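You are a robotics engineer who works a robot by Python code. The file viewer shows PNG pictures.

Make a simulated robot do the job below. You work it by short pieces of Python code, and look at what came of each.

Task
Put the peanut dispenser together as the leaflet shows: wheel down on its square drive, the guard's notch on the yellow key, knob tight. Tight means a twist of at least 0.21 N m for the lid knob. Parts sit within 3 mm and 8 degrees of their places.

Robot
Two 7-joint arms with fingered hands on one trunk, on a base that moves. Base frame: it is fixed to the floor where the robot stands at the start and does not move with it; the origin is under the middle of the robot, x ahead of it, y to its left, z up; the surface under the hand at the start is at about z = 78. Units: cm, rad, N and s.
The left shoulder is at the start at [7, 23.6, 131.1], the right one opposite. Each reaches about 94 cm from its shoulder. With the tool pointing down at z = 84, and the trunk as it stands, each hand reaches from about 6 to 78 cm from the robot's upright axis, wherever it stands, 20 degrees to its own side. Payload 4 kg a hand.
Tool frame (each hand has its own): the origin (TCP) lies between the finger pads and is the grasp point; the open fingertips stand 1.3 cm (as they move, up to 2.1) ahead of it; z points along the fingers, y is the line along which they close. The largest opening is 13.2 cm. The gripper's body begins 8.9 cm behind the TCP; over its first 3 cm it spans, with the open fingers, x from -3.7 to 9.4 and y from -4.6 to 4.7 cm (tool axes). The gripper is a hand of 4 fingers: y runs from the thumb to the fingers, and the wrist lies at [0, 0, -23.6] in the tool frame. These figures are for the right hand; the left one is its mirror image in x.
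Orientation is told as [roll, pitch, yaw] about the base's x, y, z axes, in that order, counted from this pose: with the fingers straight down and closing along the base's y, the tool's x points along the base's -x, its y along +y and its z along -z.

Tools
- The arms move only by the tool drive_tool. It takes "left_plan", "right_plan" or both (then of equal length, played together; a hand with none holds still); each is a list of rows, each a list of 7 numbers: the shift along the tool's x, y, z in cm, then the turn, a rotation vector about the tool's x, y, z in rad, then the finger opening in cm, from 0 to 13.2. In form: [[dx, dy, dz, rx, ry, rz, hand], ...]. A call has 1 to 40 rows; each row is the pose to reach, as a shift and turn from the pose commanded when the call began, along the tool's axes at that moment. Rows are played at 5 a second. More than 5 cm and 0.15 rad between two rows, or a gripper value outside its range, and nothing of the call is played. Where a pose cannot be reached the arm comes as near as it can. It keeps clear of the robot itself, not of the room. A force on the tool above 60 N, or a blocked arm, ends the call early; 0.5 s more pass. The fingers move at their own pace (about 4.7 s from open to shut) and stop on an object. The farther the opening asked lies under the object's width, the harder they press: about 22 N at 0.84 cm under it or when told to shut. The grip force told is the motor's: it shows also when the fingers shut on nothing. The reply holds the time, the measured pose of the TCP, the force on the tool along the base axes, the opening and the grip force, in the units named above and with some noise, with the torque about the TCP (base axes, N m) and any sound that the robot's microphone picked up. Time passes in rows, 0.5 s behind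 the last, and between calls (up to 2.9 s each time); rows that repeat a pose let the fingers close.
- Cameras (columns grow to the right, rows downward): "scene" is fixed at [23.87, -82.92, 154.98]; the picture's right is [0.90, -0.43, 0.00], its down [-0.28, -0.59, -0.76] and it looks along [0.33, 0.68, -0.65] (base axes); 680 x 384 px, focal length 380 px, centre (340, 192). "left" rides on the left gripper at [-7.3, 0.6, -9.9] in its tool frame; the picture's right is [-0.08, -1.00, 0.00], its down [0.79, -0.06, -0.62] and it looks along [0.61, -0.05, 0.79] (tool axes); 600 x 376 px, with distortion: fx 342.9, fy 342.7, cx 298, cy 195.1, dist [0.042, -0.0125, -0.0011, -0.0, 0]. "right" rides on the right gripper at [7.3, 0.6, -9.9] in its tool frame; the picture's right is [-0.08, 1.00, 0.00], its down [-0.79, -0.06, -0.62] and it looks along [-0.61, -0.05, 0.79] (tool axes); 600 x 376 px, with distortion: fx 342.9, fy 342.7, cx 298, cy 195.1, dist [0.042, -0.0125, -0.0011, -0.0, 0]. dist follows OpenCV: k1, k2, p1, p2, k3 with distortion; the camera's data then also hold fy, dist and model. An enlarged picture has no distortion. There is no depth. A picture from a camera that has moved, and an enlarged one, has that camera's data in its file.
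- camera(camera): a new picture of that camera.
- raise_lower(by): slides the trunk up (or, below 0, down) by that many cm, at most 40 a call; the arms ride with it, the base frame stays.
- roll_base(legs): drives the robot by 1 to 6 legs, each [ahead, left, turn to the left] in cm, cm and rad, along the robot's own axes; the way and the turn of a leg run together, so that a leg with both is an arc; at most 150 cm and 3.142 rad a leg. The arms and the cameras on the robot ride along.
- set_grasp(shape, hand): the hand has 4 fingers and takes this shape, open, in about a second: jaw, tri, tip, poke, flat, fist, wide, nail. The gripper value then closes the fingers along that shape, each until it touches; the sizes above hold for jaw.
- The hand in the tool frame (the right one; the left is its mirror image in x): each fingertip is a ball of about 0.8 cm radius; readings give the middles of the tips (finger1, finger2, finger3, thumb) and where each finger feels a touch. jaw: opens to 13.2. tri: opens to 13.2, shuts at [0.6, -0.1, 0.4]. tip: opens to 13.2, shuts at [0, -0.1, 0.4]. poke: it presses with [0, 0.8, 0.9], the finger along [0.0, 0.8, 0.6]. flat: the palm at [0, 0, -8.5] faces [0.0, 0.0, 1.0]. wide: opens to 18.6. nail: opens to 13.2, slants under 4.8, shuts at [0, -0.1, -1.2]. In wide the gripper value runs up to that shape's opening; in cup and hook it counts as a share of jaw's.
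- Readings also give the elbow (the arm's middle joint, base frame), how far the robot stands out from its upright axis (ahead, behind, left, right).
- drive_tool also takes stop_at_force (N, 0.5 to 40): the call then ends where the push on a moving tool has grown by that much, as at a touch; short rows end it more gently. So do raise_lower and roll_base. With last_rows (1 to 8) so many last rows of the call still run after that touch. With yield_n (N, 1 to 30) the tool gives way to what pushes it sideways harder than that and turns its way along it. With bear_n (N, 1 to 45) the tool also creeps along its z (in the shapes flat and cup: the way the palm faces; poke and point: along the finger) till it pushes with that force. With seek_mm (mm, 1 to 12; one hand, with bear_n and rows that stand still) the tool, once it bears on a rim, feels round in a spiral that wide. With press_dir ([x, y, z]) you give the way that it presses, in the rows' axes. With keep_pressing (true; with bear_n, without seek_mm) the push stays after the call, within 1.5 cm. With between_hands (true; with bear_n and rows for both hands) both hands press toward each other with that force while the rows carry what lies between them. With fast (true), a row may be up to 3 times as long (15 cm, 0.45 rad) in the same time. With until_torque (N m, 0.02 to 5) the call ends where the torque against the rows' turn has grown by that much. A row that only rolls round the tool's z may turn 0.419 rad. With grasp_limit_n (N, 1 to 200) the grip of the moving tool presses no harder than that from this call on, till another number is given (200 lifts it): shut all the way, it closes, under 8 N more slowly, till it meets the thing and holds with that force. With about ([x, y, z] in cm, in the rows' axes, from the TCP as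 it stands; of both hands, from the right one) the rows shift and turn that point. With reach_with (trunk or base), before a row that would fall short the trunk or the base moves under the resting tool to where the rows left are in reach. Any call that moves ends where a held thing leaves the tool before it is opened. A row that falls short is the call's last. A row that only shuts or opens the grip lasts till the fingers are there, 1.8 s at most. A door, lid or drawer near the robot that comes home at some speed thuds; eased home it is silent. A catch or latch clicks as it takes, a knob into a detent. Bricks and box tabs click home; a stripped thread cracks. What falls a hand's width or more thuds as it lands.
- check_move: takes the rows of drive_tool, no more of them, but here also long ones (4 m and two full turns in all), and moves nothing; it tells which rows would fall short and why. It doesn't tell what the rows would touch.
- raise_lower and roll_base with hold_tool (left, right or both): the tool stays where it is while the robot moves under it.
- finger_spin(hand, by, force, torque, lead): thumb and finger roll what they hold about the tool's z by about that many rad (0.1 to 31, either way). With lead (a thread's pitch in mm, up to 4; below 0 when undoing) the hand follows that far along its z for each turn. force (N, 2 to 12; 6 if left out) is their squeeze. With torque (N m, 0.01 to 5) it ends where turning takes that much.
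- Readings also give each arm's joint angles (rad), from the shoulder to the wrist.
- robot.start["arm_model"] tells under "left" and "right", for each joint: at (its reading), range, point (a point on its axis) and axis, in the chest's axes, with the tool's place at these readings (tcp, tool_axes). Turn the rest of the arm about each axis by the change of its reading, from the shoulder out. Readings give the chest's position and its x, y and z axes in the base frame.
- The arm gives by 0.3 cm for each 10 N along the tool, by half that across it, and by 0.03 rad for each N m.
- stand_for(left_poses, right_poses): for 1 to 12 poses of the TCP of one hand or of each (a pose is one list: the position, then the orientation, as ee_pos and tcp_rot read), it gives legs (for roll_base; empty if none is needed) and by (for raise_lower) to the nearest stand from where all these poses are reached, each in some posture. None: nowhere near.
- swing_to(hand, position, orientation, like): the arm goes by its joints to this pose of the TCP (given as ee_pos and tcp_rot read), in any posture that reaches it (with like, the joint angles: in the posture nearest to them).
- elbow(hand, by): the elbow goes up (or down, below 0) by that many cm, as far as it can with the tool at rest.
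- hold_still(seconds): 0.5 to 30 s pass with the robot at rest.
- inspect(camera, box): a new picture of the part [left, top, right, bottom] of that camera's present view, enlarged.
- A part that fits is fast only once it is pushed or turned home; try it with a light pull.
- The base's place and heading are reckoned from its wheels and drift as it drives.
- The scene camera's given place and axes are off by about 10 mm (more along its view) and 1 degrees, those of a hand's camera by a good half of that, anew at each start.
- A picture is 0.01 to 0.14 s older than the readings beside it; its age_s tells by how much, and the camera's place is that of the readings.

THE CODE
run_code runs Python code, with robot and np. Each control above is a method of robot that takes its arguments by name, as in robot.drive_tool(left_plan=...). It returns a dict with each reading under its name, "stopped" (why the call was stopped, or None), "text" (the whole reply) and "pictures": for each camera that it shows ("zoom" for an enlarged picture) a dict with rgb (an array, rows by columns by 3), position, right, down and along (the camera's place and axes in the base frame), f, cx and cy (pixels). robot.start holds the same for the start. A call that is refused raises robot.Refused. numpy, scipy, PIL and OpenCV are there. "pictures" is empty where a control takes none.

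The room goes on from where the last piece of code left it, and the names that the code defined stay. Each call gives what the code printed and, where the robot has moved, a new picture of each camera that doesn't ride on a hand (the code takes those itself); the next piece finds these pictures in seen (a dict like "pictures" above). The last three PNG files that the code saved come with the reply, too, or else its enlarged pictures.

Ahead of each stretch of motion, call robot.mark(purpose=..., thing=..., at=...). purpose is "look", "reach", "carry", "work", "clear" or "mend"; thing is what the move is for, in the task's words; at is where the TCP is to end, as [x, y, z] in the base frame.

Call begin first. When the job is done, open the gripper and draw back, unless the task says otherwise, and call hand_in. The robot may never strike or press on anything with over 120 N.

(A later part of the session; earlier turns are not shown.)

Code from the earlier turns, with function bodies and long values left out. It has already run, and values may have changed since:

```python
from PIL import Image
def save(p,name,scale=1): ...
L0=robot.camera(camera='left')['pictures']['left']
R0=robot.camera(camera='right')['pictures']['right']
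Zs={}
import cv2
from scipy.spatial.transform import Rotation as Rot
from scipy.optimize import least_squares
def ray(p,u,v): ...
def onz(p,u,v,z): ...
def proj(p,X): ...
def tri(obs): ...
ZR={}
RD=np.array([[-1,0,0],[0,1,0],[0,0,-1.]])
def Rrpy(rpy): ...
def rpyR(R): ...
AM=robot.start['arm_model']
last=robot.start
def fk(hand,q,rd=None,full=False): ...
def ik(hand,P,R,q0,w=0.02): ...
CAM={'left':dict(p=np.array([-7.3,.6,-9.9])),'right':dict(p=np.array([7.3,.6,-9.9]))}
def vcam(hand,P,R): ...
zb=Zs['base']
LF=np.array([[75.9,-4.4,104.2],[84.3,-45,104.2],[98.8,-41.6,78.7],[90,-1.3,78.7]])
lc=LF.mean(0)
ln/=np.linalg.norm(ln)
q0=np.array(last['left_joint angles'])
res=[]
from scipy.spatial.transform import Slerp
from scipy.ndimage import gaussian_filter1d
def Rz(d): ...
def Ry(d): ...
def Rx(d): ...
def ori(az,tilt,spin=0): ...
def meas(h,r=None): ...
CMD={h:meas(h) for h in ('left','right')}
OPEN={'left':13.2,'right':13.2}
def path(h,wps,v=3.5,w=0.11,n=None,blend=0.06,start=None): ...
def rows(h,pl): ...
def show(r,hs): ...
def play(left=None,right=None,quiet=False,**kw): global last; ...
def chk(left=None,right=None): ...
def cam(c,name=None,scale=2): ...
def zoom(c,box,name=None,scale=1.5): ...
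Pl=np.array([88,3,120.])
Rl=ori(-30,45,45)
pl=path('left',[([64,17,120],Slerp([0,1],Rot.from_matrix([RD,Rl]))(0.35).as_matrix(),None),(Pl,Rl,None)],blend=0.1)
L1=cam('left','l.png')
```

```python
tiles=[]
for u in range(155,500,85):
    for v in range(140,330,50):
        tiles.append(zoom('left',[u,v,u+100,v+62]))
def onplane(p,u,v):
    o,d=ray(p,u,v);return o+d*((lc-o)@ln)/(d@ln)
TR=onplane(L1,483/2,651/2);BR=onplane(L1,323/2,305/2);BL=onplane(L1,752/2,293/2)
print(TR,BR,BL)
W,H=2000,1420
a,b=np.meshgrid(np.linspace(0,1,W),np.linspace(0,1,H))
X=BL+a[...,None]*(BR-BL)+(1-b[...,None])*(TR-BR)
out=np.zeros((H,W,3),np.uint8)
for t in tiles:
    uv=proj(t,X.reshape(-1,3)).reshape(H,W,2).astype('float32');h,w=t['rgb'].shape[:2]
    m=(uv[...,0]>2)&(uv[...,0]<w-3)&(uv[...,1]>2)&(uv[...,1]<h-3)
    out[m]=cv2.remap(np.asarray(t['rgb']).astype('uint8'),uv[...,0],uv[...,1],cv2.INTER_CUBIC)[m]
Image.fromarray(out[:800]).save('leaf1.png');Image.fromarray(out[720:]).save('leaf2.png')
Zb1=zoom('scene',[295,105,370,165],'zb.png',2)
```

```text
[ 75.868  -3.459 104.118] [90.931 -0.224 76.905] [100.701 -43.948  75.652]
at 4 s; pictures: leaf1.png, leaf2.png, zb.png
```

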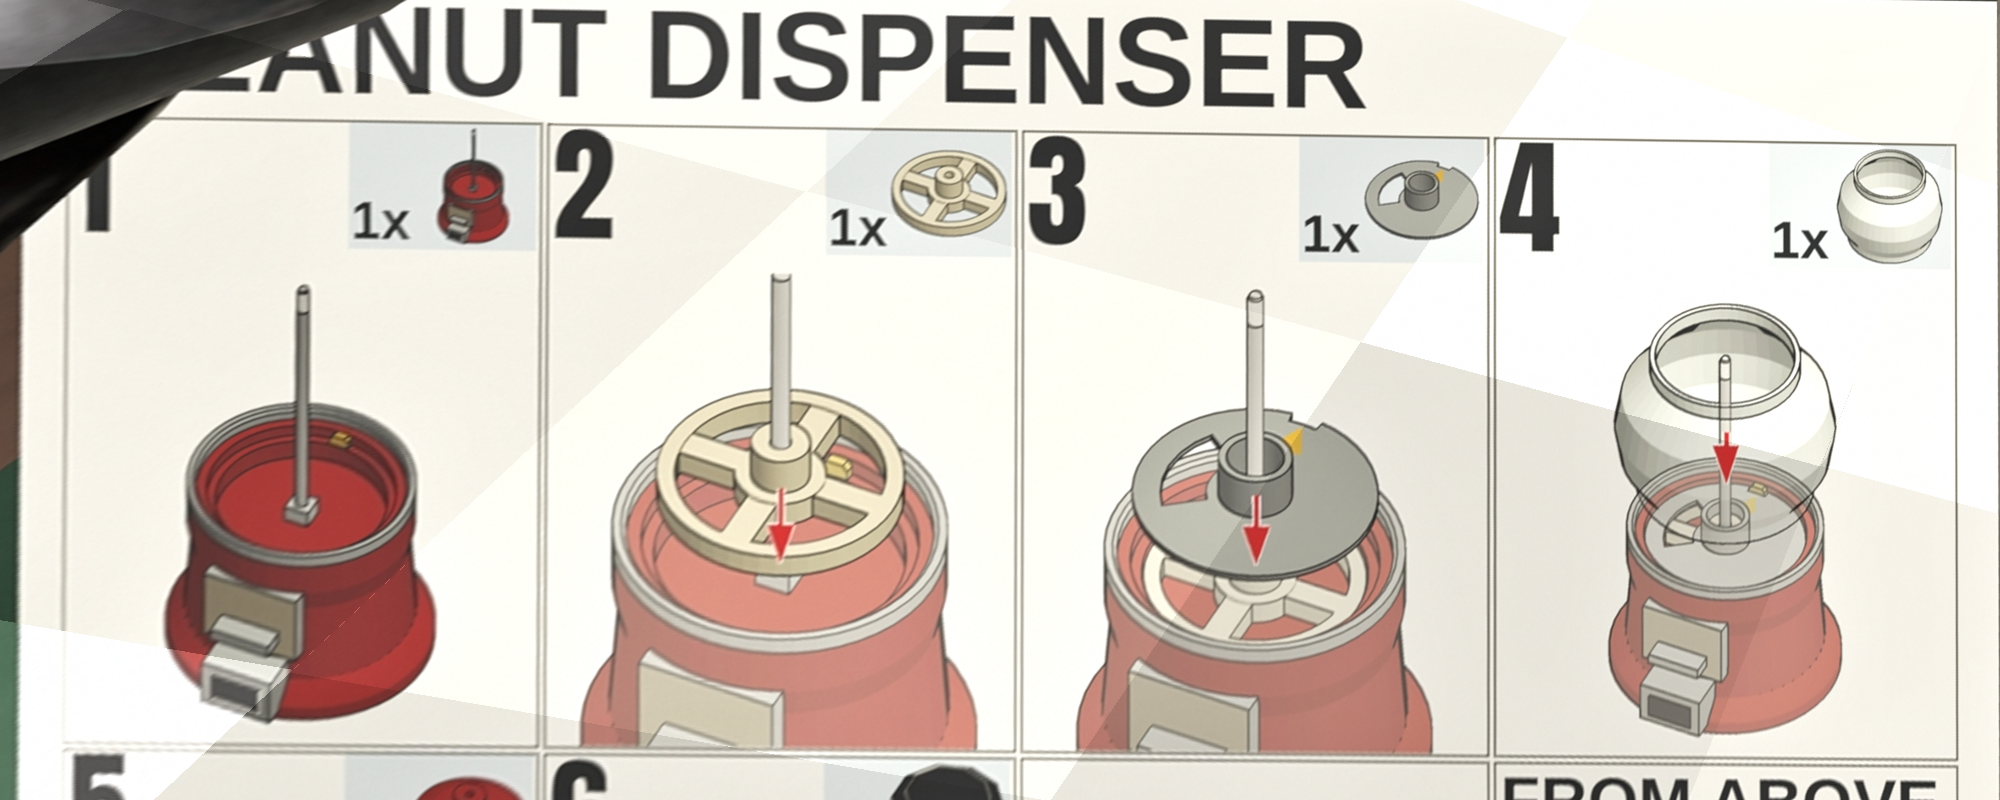

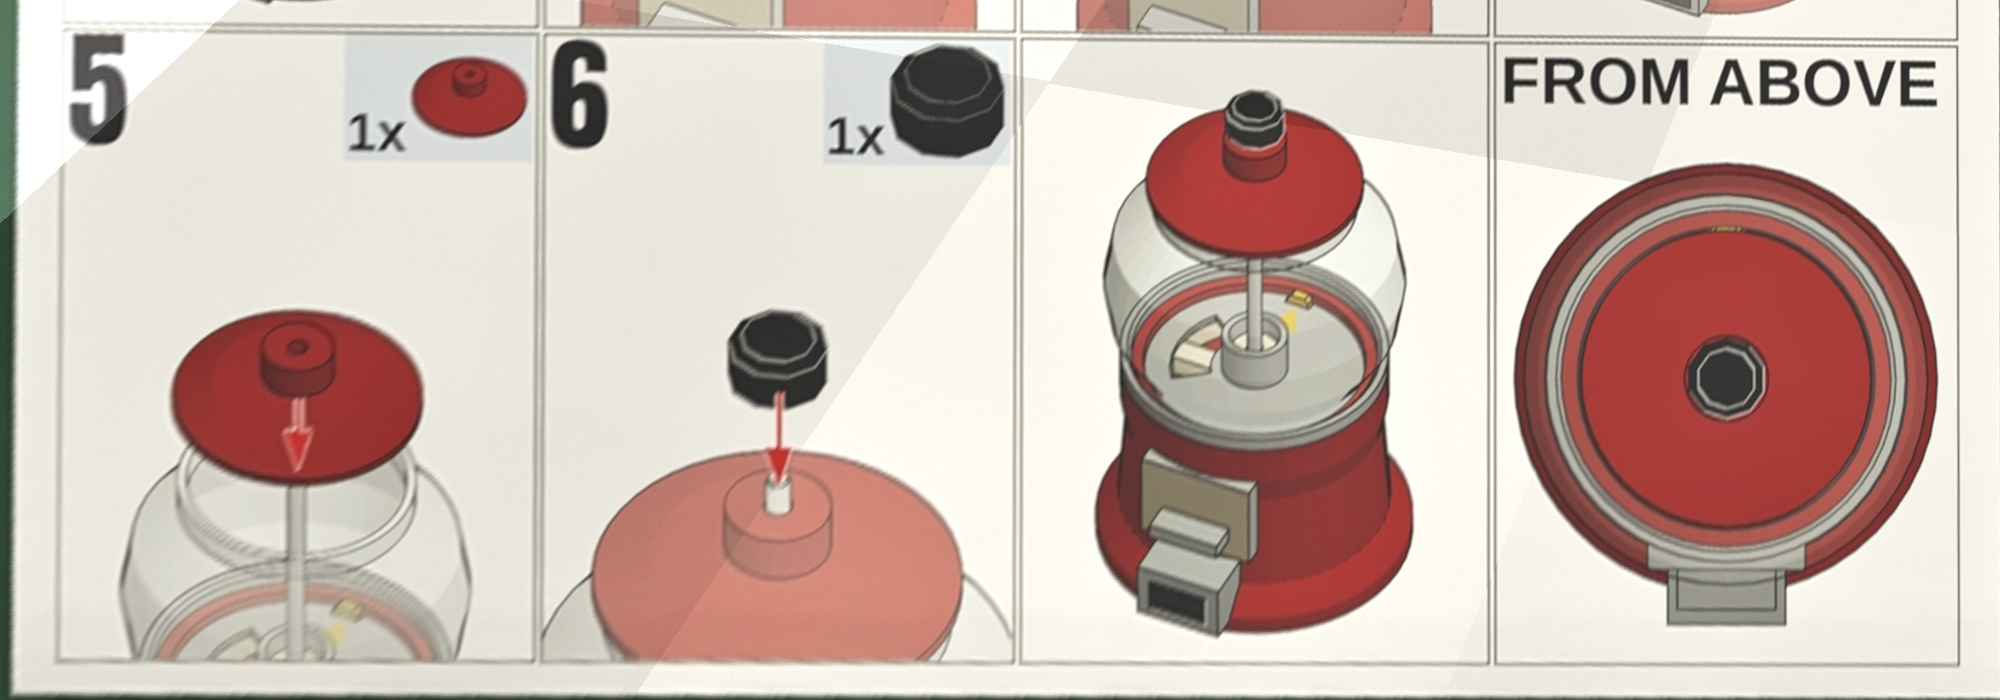

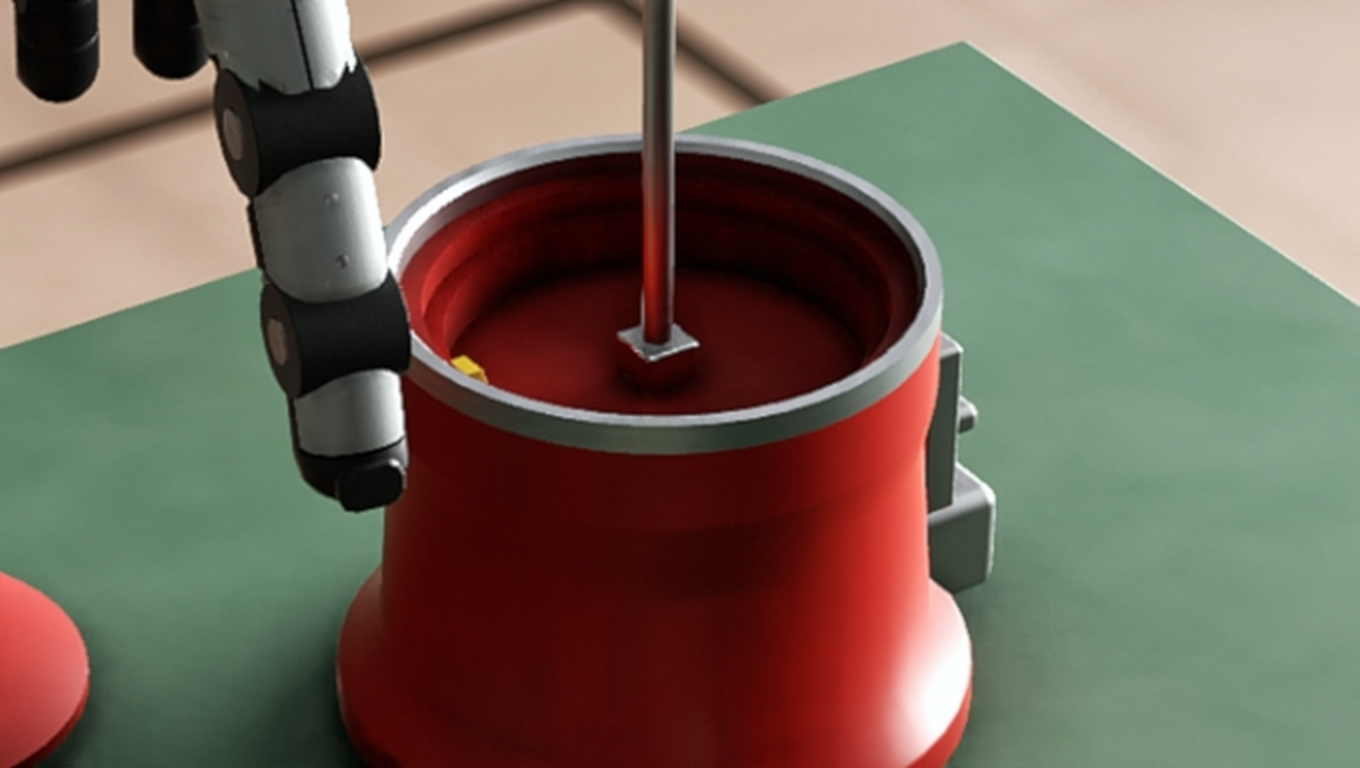

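```python
Z1={}
Z1['wheel']=zoom('left',[115,316,215,376]);Z1['guard']=zoom('left',[265,300,365,372]);Z1['globe']=zoom('left',[355,300,465,376])
Z1['TR']=zoom('left',[190,295,290,357]);Z1['BR']=zoom('left',[110,120,210,182]);Z1['SC']=zoom('left',[120,250,220,312]);Z1['TC']=zoom('left',[405,88,505,150])
Pobs=np.array([55,32.5,106.]);Robs=ori(-55,20,180)
Rm=Slerp([0,1],Rot.from_matrix([Rl,Robs]))(0.45).as_matrix()
for Pm in ([68,26,118],[66,27,118],[65,25,118]):
    c=vcam('left',np.array(Pm,float),Rm);print(c['position'],c['along'],proj(c,[[67.6,14.5,89],[67.6,14.5,107.4]]))
c=vcam('left',Pobs,Robs);print(c['position'],c['along'],proj(c,[[67.6,14.5,89],[67.6,14.5,107.4],[67.6,14.5,113]]))
q,e=ik('left',np.array([66,27,118.]),Rm,np.array(last['left_joint angles']));print(q,e);print(ik('left',Pobs,Robs,q))
save(Z1['wheel'],'a.png',1.5);save(Z1['guard'],'b.png',1.5);save(Z1['globe'],'c.png',1.5)
```

```text
[ 65.746  34.943 126.161] [ 0.164 -0.744 -0.648] [[192.752 114.089]
 [265.091 206.916]]
[ 63.746  35.943 126.161] [ 0.164 -0.744 -0.648] [[211.513 111.955]
 [288.936 200.434]]
[ 62.746  33.943 126.161] [ 0.164 -0.744 -0.648] [[210.982  93.629]
 [291.911 178.408]]
[ 48.632  40.549 112.806] [ 0.525 -0.667 -0.528] [[288.464 167.079]
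 [279.802 335.392]
 [275.94  410.434]]
[ 2.127  0.919 -1.943  1.708 -1.089  0.132 -1.138] 4.5248467899310955e-05
(array([ 1.97 ,  1.147, -1.959,  1.817, -1.168,  0.249, -0.248]), np.float64(1.8457371073730635e-05))
at 4 s; pictures: a.png, b.png, c.png
```

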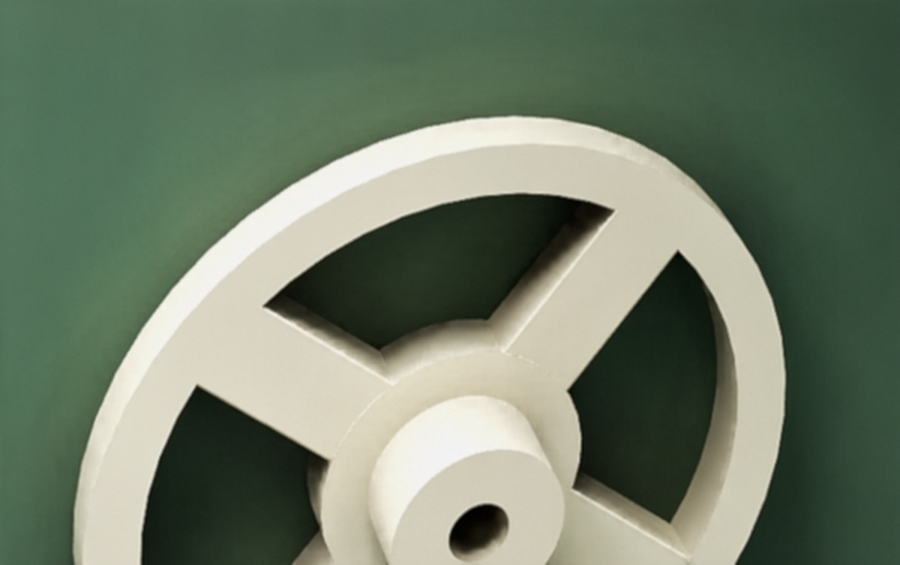

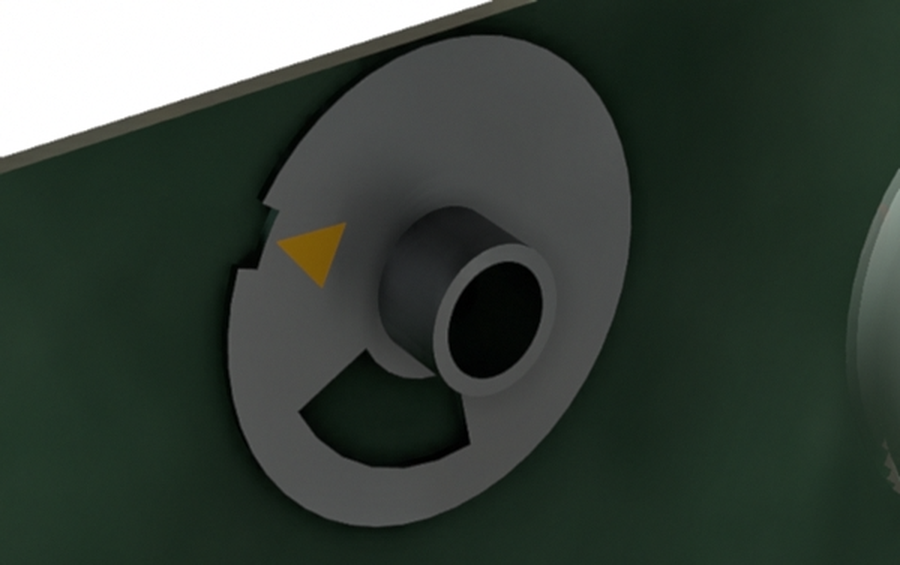

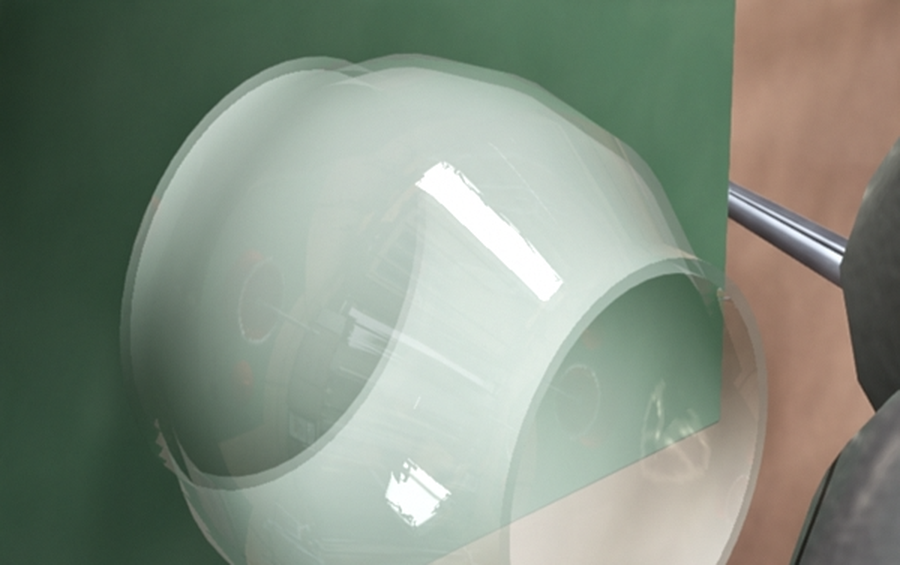

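```python
Pobs=np.array([55,32.5,107.5]);Robs=ori(-52,28,180)
Rm=Slerp([0,1],Rot.from_matrix([Rl,Robs]))(0.35).as_matrix();Pm=np.array([73,21,119.])
c=vcam('left',Pm,Rm);print(c['position'],c['along'],proj(c,[[67.6,14.5,89],[67.6,14.5,107.4]]))
robot.mark(purpose='look',thing='square drive and yellow key in the base',at=list(Pm))
r=play(left=path('left',[(Pm,Rm,None)]))
L2=cam('left','l.png')
def zat(c,pic,X,hw=50,name=None,scale=1.5):
    u,v=proj(pic,X)[0];Wc,Hc=(680,384) if c=='scene' else (600,376)
    hh=hw*Hc/Wc;u=np.clip(u,hw,Wc-hw);v=np.clip(v,hh,Hc-hh)
    return zoom(c,[u-hw,v-hh,u+hw,v+hh],name,scale)
Z2={}
Z2['cup']=zat('left',L2,[67.6,14.5,90],105,'a.png',2)
Z2['top']=zat('left',L2,[67.6,14.5,107],50,'b.png')
```

```text
[ 71.335  30.139 127.085] [ 0.112 -0.757 -0.644] [[117.544 122.021]
 [184.116 212.397]]
t 7.4 stopped: None
left pos [72.83, 20.97, 119.24] cmd [ 73.  21. 119.] rot [-0.636, -0.063, 0.997] F [-0.4, 0.4, 0.9] T [0.0, -0.01, -0.01] open 13.17 grip 0.2 q [1.962, 0.763, -1.765, 1.503, -1.045, 0.093, -1.349]
{"left joints allow a turn about the tool's z of": [1.92, -4.538]}
at 7 s; pictures: scene, l.png, a.png, b.png
```

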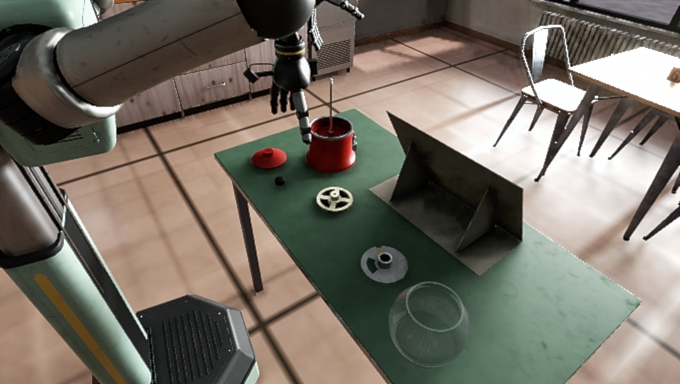

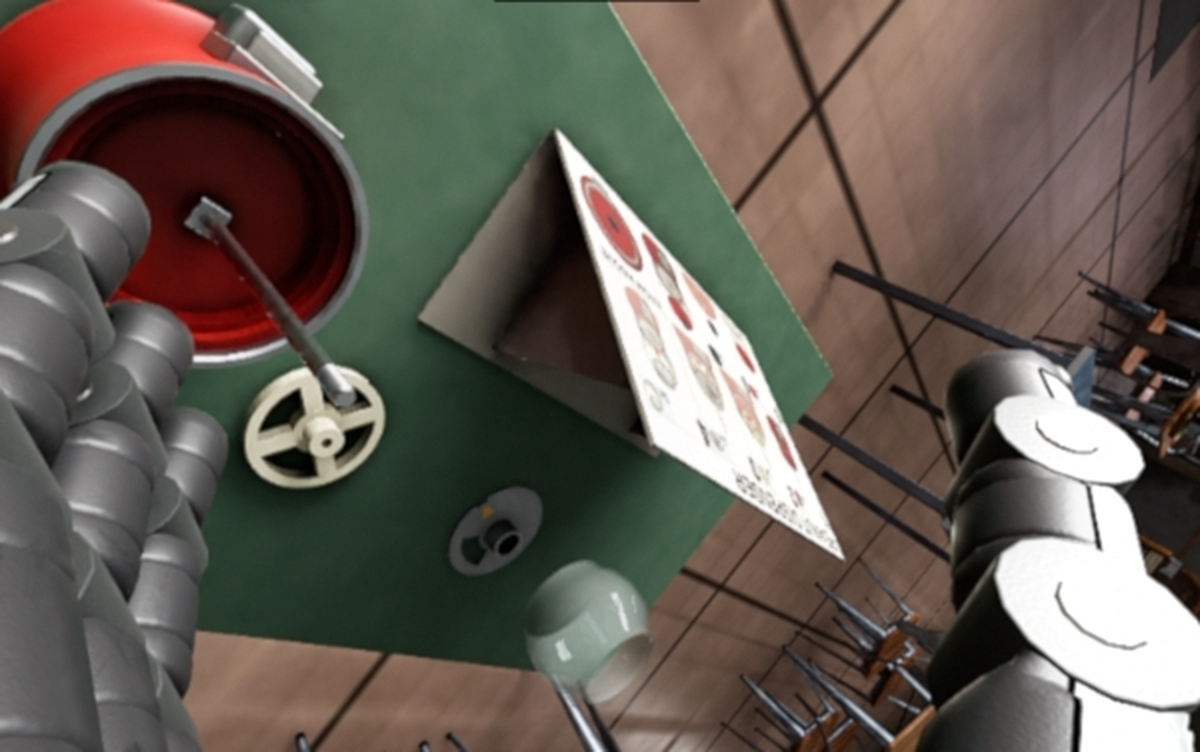

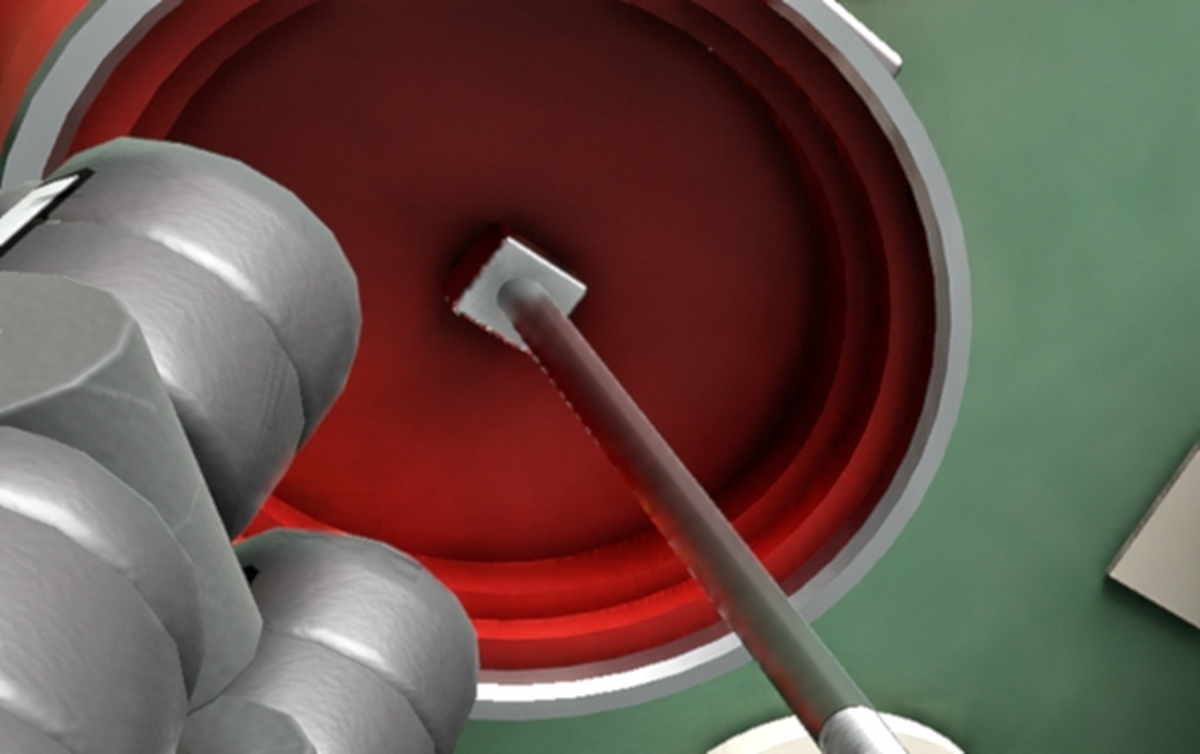

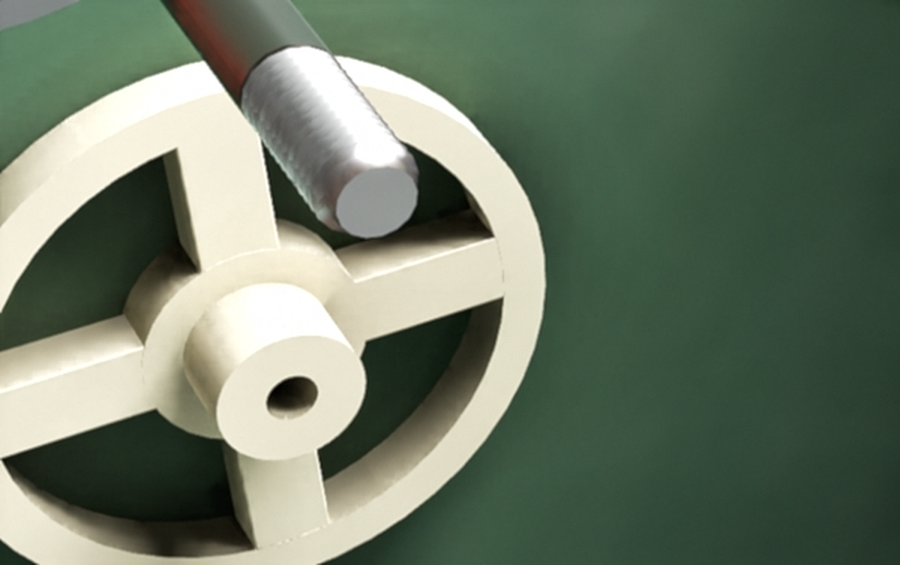

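```python
Z2['guard']=zat('left',L2,[60.5,-32.9,80],50,'a.png')
Z2['SC']=zoom('left',[160,128,260,190]);Z2['TR']=zoom('left',[276,192,376,254]);Z2['BR']=zoom('left',[228,34,328,96]);Z2['TC']=zoom('left',[366,156,466,218]);Z2['TL']=zoom('left',[372,249,472,311])
Z2['drive']=zoom('left',[55,78,155,140],'b.png');Z2['globe']=zoom('left',[235,275,355,355],'c.png')
print('rod top',tri([(Z2['top'],376/1.5,202/1.5),(Zs['base'],516/1.5,44/1.5)]))
print('wheel',tri([(Z2['top'],292/1.5,397/1.5),(ZR['wheel'],447/1.5,339/1.5),(Z1['wheel'],479/1.5,533/1.5)]))
print('guard',tri([(ZR['guard'],417/1.5,352/1.5),(Z1['guard'],495/1.5,320/1.5)]))
D,_=tri([(Z2['cup'],520/2,299/2),(Zb1,658/2,340/2)]);print('drive',D,_)
c=[onz(Z2['cup'],u/2,v/2,D[2]) for u,v in ((453,308),(507,237),(587,288))]
for i in range(2):
    d=c[i+1]-c[i];print(np.linalg.norm(d),np.degrees(np.arctan2(d[1],d[0])))
for a,b in (((535,123),(305,440)),((585,155),(353,467)),((291,182),(612,372)),((257,234),(574,417))):
    A=onz(ZR['wheel'],a[0]/1.5,a[1]/1.5,79.6);B=onz(ZR['wheel'],b[0]/1.5,b[1]/1.5,79.6);d=B-A;print('spoke',np.linalg.norm(d),np.degrees(np.arctan2(d[1],d[0])),(A+B)/2)
print('notch',onz(ZR['guard'],668/1.5,344/1.5,78.6))
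print('key',[onz(Zb1,466/2,365/2,z) for z in (89,89.5,90)])
```

```text
rod top (array([ 68.067,  15.369, 107.018]), [0.31, 0.31])
wheel (array([59.612, -5.442, 80.59 ]), [0.11, 0.57, 0.56])
guard (array([ 61.009, -33.077,  80.142]), [0.46, 0.46])
drive [67.89 15.69 88.6 ] [0.2, 0.2]
1.5818977521377493 10.095498011360101
1.5494185284630257 -80.4205167852577
spoke 8.919533862440785 -35.7042220670584 [59.083 -6.604 79.6  ]
spoke 8.933502623843143 -35.47452434580218 [59.885 -5.493 79.6  ]
spoke 8.8669898289464 54.715333258845526 [58.918 -5.643 79.6  ]
spoke 8.834138390056275 54.75164098679765 [60.035 -6.459 79.6  ]
notch [ 62.3   -28.231  78.6  ]
key [array([62.931, 16.068, 89.   ]), array([62.635, 15.318, 89.5  ]), array([62.339, 14.568, 90.   ])]
at 7 s; pictures: a.png, b.png, c.png
```

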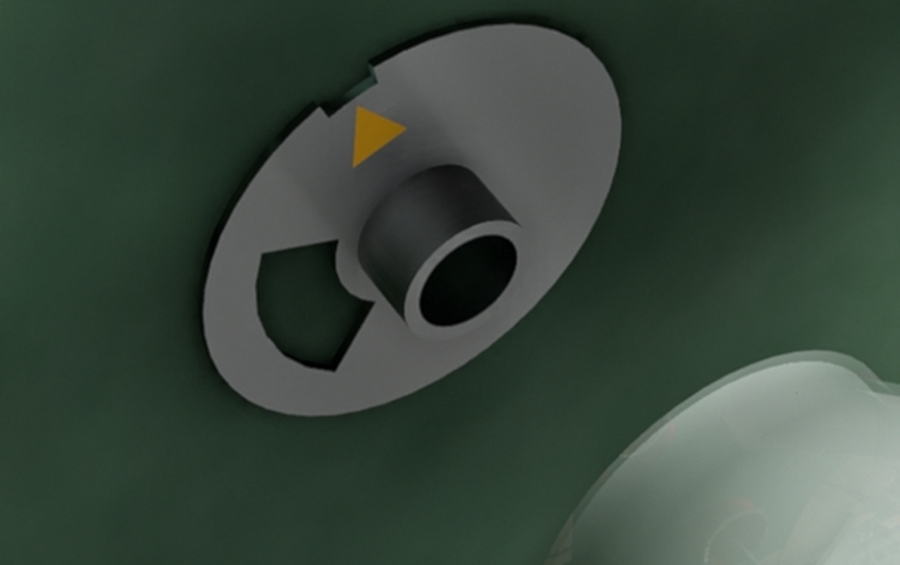

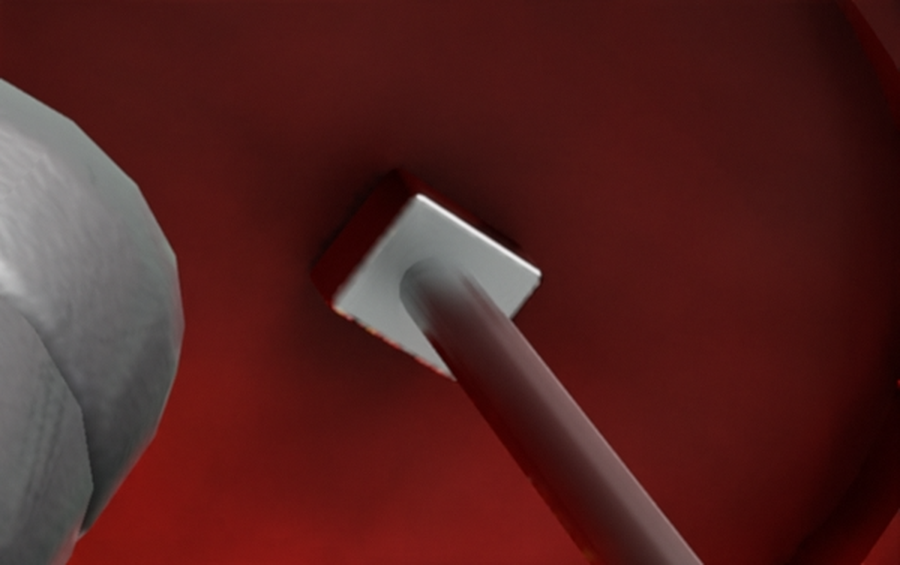

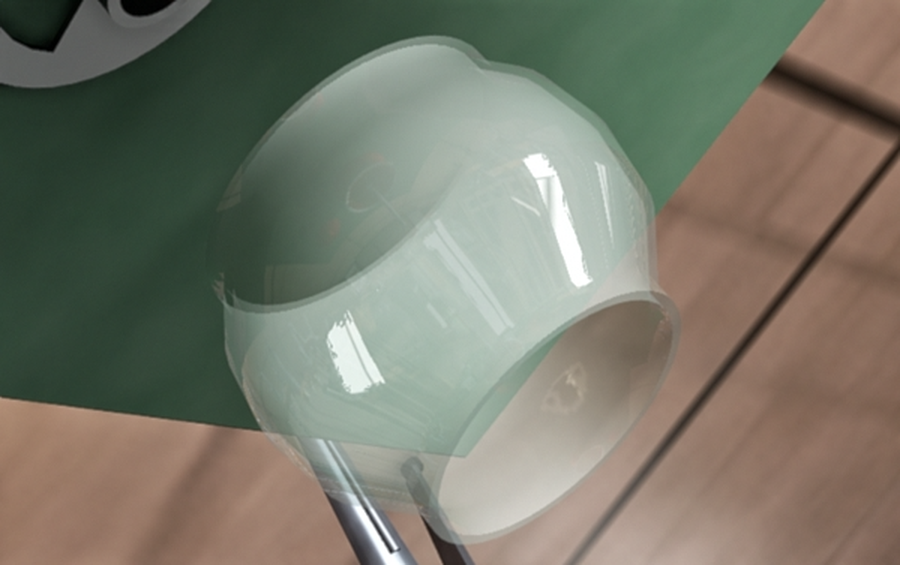

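```python
qr=np.array(last['right_joint angles'])
for name,P,azs in (('wheel',[59.5,-5.8,80.6],(-15,-5,5,15)),('rodtop',[68,15.5,112],(30,40,50,60,70,80)),('cup',[68,15.5,90],(30,40,50,60,70,80)),('guard',[61,-33,80],(-36,-46,-56,-66,-76))):
    for az in azs:
        q,e=ik('right',np.array(P,float),ori(az,35),qr)
        t=robot.check_move(right_plan=rows('right',[(np.array(P,float),ori(az,35),5)]))['text'].split('\n')[0]
        print(name,az,q,round(e,2),fk('right',q,full=True)[2][3],t)
```

```text
wheel -15 [ 1.441  0.072 -2.198  1.458 -0.997 -0.67   1.696] 0.0 [ 41.286 -23.554 124.798] every row is in reach
wheel -5 [ 1.466  0.152 -2.233  1.546 -0.827 -0.697  1.46 ] 0.0 [ 41.308 -26.414 125.598] every row is in reach
wheel 5 [ 1.492  0.226 -2.281  1.609 -0.635 -0.683  1.202] 0.0 [ 41.112 -29.045 126.411] every row is in reach
wheel 15 [ 1.505  0.299 -2.315  1.643 -0.457 -0.631  0.927] 0.0 [ 40.651 -31.616 126.796] every row is in reach
rodtop 30 [ 1.952 -0.076 -1.954  1.25  -0.885  0.023  0.905] 0.0 [ 39.379 -18.059 142.875] every row is in reach
rodtop 40 [ 1.94  -0.019 -1.957  1.263 -0.803  0.092  0.72 ] 0.0 [ 39.763 -20.005 142.557] every row is in reach
rodtop 50 [ 1.929  0.016 -1.97   1.244 -0.731  0.194  0.538] 0.0 [ 40.002 -21.245 142.184] every row is in reach
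rodtop 60 [ 1.92   0.028 -1.997  1.194 -0.666  0.327  0.367] 0.0 [ 40.141 -21.692 141.848] every row is in reach
rodtop 70 [ 1.917  0.014 -2.045  1.116 -0.6    0.488  0.214] 0.0 [ 40.199 -21.285 141.585] every row is in reach
rodtop 80 [ 1.915 -0.025 -2.124  1.01  -0.516  0.674  0.091] 0.0 [ 40.183 -20.032 141.28 ] every row is in reach
cup 30 [ 1.58  -0.171 -2.192  1.078 -0.595 -0.165  0.832] 0.0 [ 40.807 -15.166 129.633] every row is in reach
cup 40 [ 1.576 -0.117 -2.192  1.088 -0.507 -0.08   0.638] 0.0 [ 41.204 -16.993 129.509] every row is in reach
cup 50 [ 1.567 -0.083 -2.194  1.062 -0.44   0.038  0.451] 0.0 [ 41.39  -18.156 129.167] every row is in reach
cup 60 [ 1.554 -0.073 -2.206  1.    -0.391  0.185  0.279] 0.0 [ 41.415 -18.52  128.705] every row is in reach
cup 70 [ 1.54  -0.091 -2.239  0.901 -0.346  0.361  0.13 ] 0.0 [ 41.285 -17.978 128.131] every row is in reach
cup 80 [ 1.518 -0.139 -2.308  0.757 -0.287  0.566  0.017] 0.0 [ 40.914 -16.479 127.229] every row is in reach
guard -36 [ 1.474  0.592 -2.255  1.539 -0.838 -0.67   1.585] 0.0 [ 36.838 -40.948 126.252] every row is in reach
guard -46 [ 1.449  0.512 -2.213  1.448 -0.998 -0.625  1.811] 0.0 [ 38.036 -38.421 125.453] every row is in reach
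guard -56 [ 1.43   0.431 -2.192  1.337 -1.12  -0.547  1.998] 0.0 [ 39.039 -35.766 124.756] every row is in reach
guard -66 [ 1.411  0.35  -2.183  1.204 -1.21  -0.448  2.142] 0.0 [ 39.787 -33.091 124.05 ] every row is in reach
guard -76 [ 1.389  0.27  -2.181  1.045 -1.277 -0.337  2.246] 0.0 [ 40.265 -30.367 123.197] every row is in reach
at 7 s; pictures: scene
```

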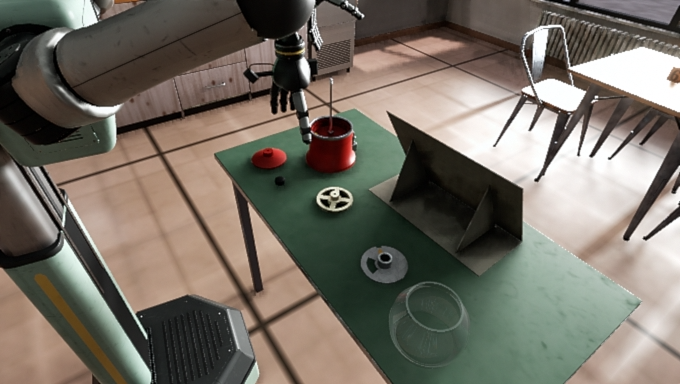

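```python
Rw=ori(-5,35);Pw=np.array([59.5,-5.8,80.6])
pre=Pw+np.array([-1.5,0.1,6])
robot.mark(purpose='reach',thing='wheel',at=list(Pw))
r=robot.set_grasp(shape='tip',hand='right');last=r;print(r['right_fingertips'])
n=14
pr=path('right',[(pre,Rw,5.0)],n=n)
pl=path('left',[([62,29,115],Slerp([0,1],Rot.from_matrix([Rm,Robs]))(0.55).as_matrix(),None),(Pobs,Robs,None)],n=n,blend=0.12)
r=play(left=pl,right=pr);print(r['right_fingertips'])
L3=cam('left','l.png');R3=cam('right','r.png');S3=cam('scene')
Z3={}
Z3['s']=zat('scene',S3,pre,80,'a.png')
```

```text
[[2.31, 10.1, -1.13], [-0.04, 7.39, 0.52], [-2.3, 10.12, -1.06], [-0.07, -7.63, 0.4]]
t 12.2 stopped: None
left pos [54.71, 32.52, 107.66] cmd [ 55.   32.5 107.5] rot [-0.001, 0.491, 2.234] F [-0.8, -0.4, 0.5] T [0.01, -0.03, 0.01] open 13.17 grip 0.0 q [1.766, 1.293, -1.67, 1.901, -1.157, 0.209, -0.237]
right pos [58.06, -5.65, 86.86] cmd [58.  -5.7 86.6] rot [-0.001, -0.613, -0.088] F [0.2, -0.7, 0.2] T [-0.05, 0.0, 0.01] open 4.91 grip 0.1 q [1.609, 0.168, -2.211, 1.735, -0.979, -0.674, 1.641]
{"left joints allow a turn about the tool's z of": [2.793, -3.142], "right joints allow a turn about the tool's z of": [5.061, -4.887]}
[[2.34, 10.23, -1.23], [0.02, 3.27, 0.43], [-2.23, 10.32, -1.29], [-0.01, -3.39, 0.44]]
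at 12 s; pictures: scene, l.png, r.png, a.png
```

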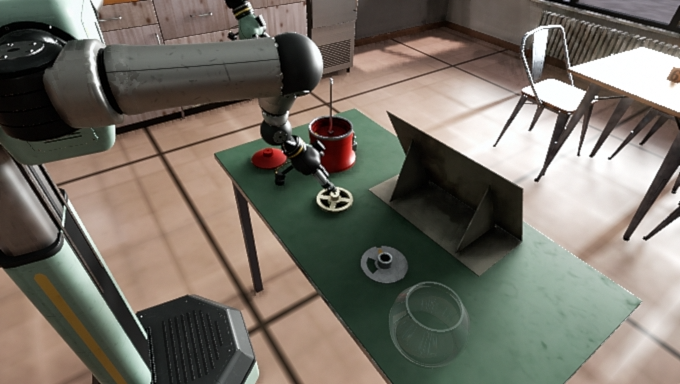

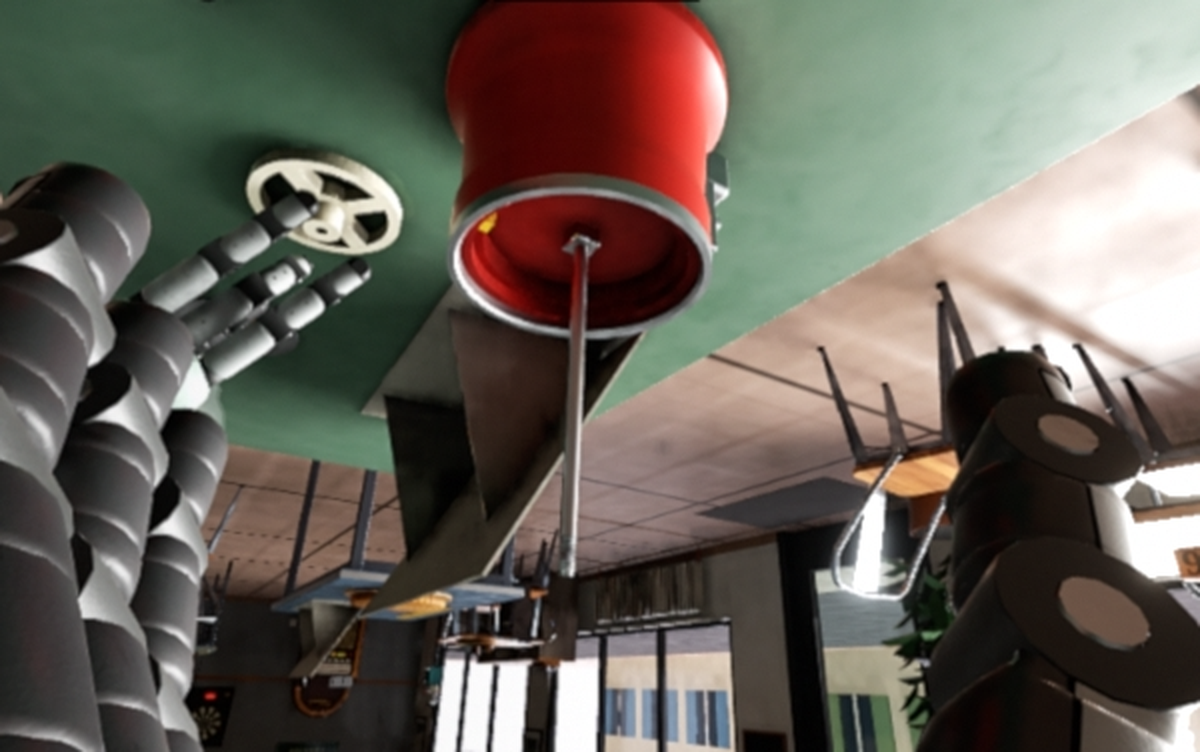

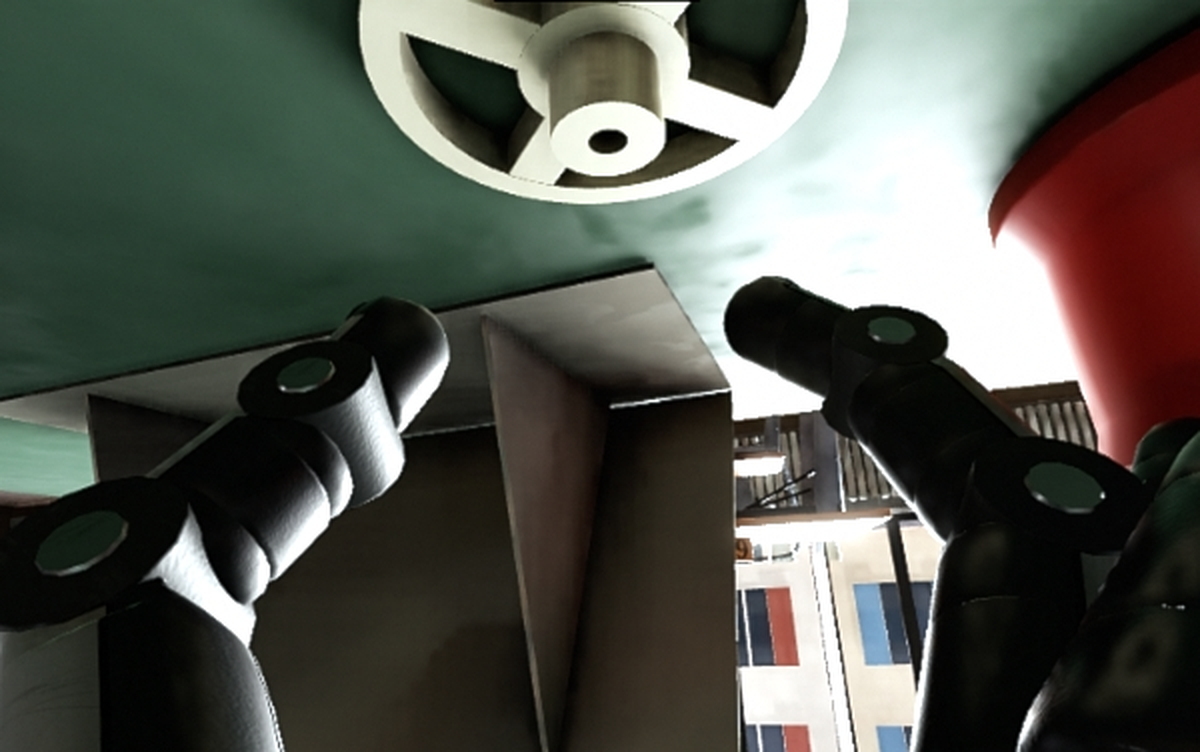

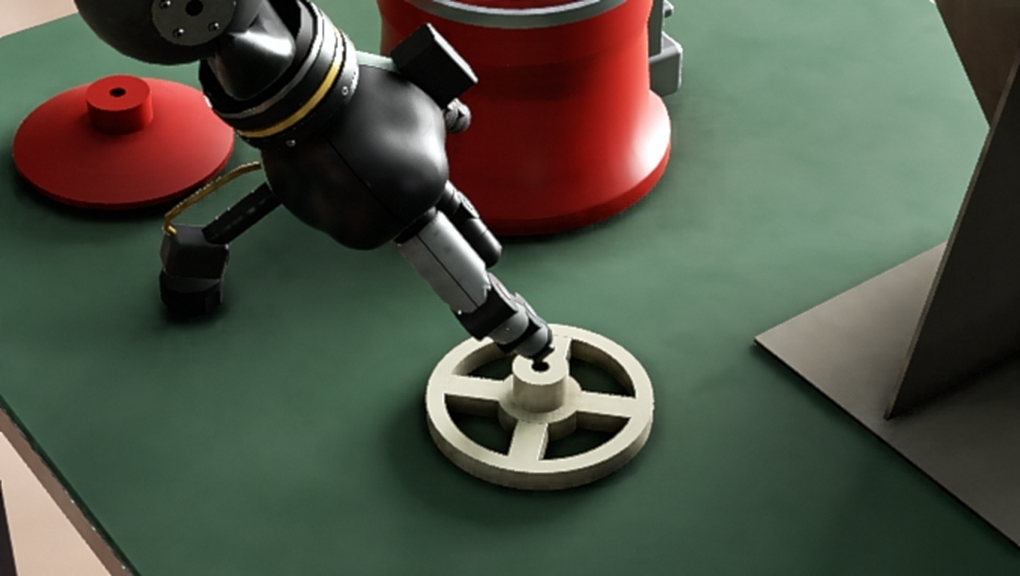

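```python
rd3=last
Z3['r_hub']=zoom('right',[254,39,354,101]);Z3['r_SC']=zoom('right',[277,102,377,164]);Z3['r_th']=zoom('right',[140,135,260,210]);Z3['r_f']=zoom('right',[340,120,460,195])
Z3['l_wheel']=zoom('left',[112,70,212,132]);Z3['l_cup']=zoom('left',[220,82,360,170]);Z3['l_top']=zoom('left',[234,250,334,312])
Z3['s_top']=zat('scene',S3,[68,15.4,107],56);Z3['s_cup']=zat('scene',S3,[68,15.4,88],56);Z3['s_wheel']=zat('scene',S3,[64,-5.5,80],56)
Z3['s_guard']=zat('scene',S3,[61,-33,80],56);Z3['s_lid']=zat('scene',S3,[48,17,80],56);Z3['s_TL']=zoom('scene',[467,157,579,220]);Z3['s_TC']=zoom('scene',[568,269,680,332]);Z3['s_globe']=zoom('scene',[345,275,515,371])
def sheet(items,name,cols=2):
    ims=[np.asarray(p['rgb']).astype('uint8') for p in items]
    W=max(i.shape[1] for i in ims);H=400;W=700
    out=np.zeros((H*((len(ims)+cols-1)//cols),W*cols,3),np.uint8)
    for k,i in enumerate(ims): out[H*(k//cols):H*(k//cols)+i.shape[0],W*(k%cols):W*(k%cols)+i.shape[1]]=i
    Image.fromarray(out).save(name)
sheet([Z3[k] for k in ('r_hub','r_SC','l_wheel','l_cup','l_top','s_top')],'a.png')
sheet([Z3[k] for k in ('s_cup','s_wheel','s_guard','s_lid','s_TL','s_TC')],'b.png')
sheet([Z1['TR'],Z1['SC'],Z1['TC'],Z2['TR'],Z2['SC'],Z2['TC'],Z2['TL'],Z3['s_globe']],'c.png')
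```

```text
at 12 s; pictures: a.png, b.png, c.png
```

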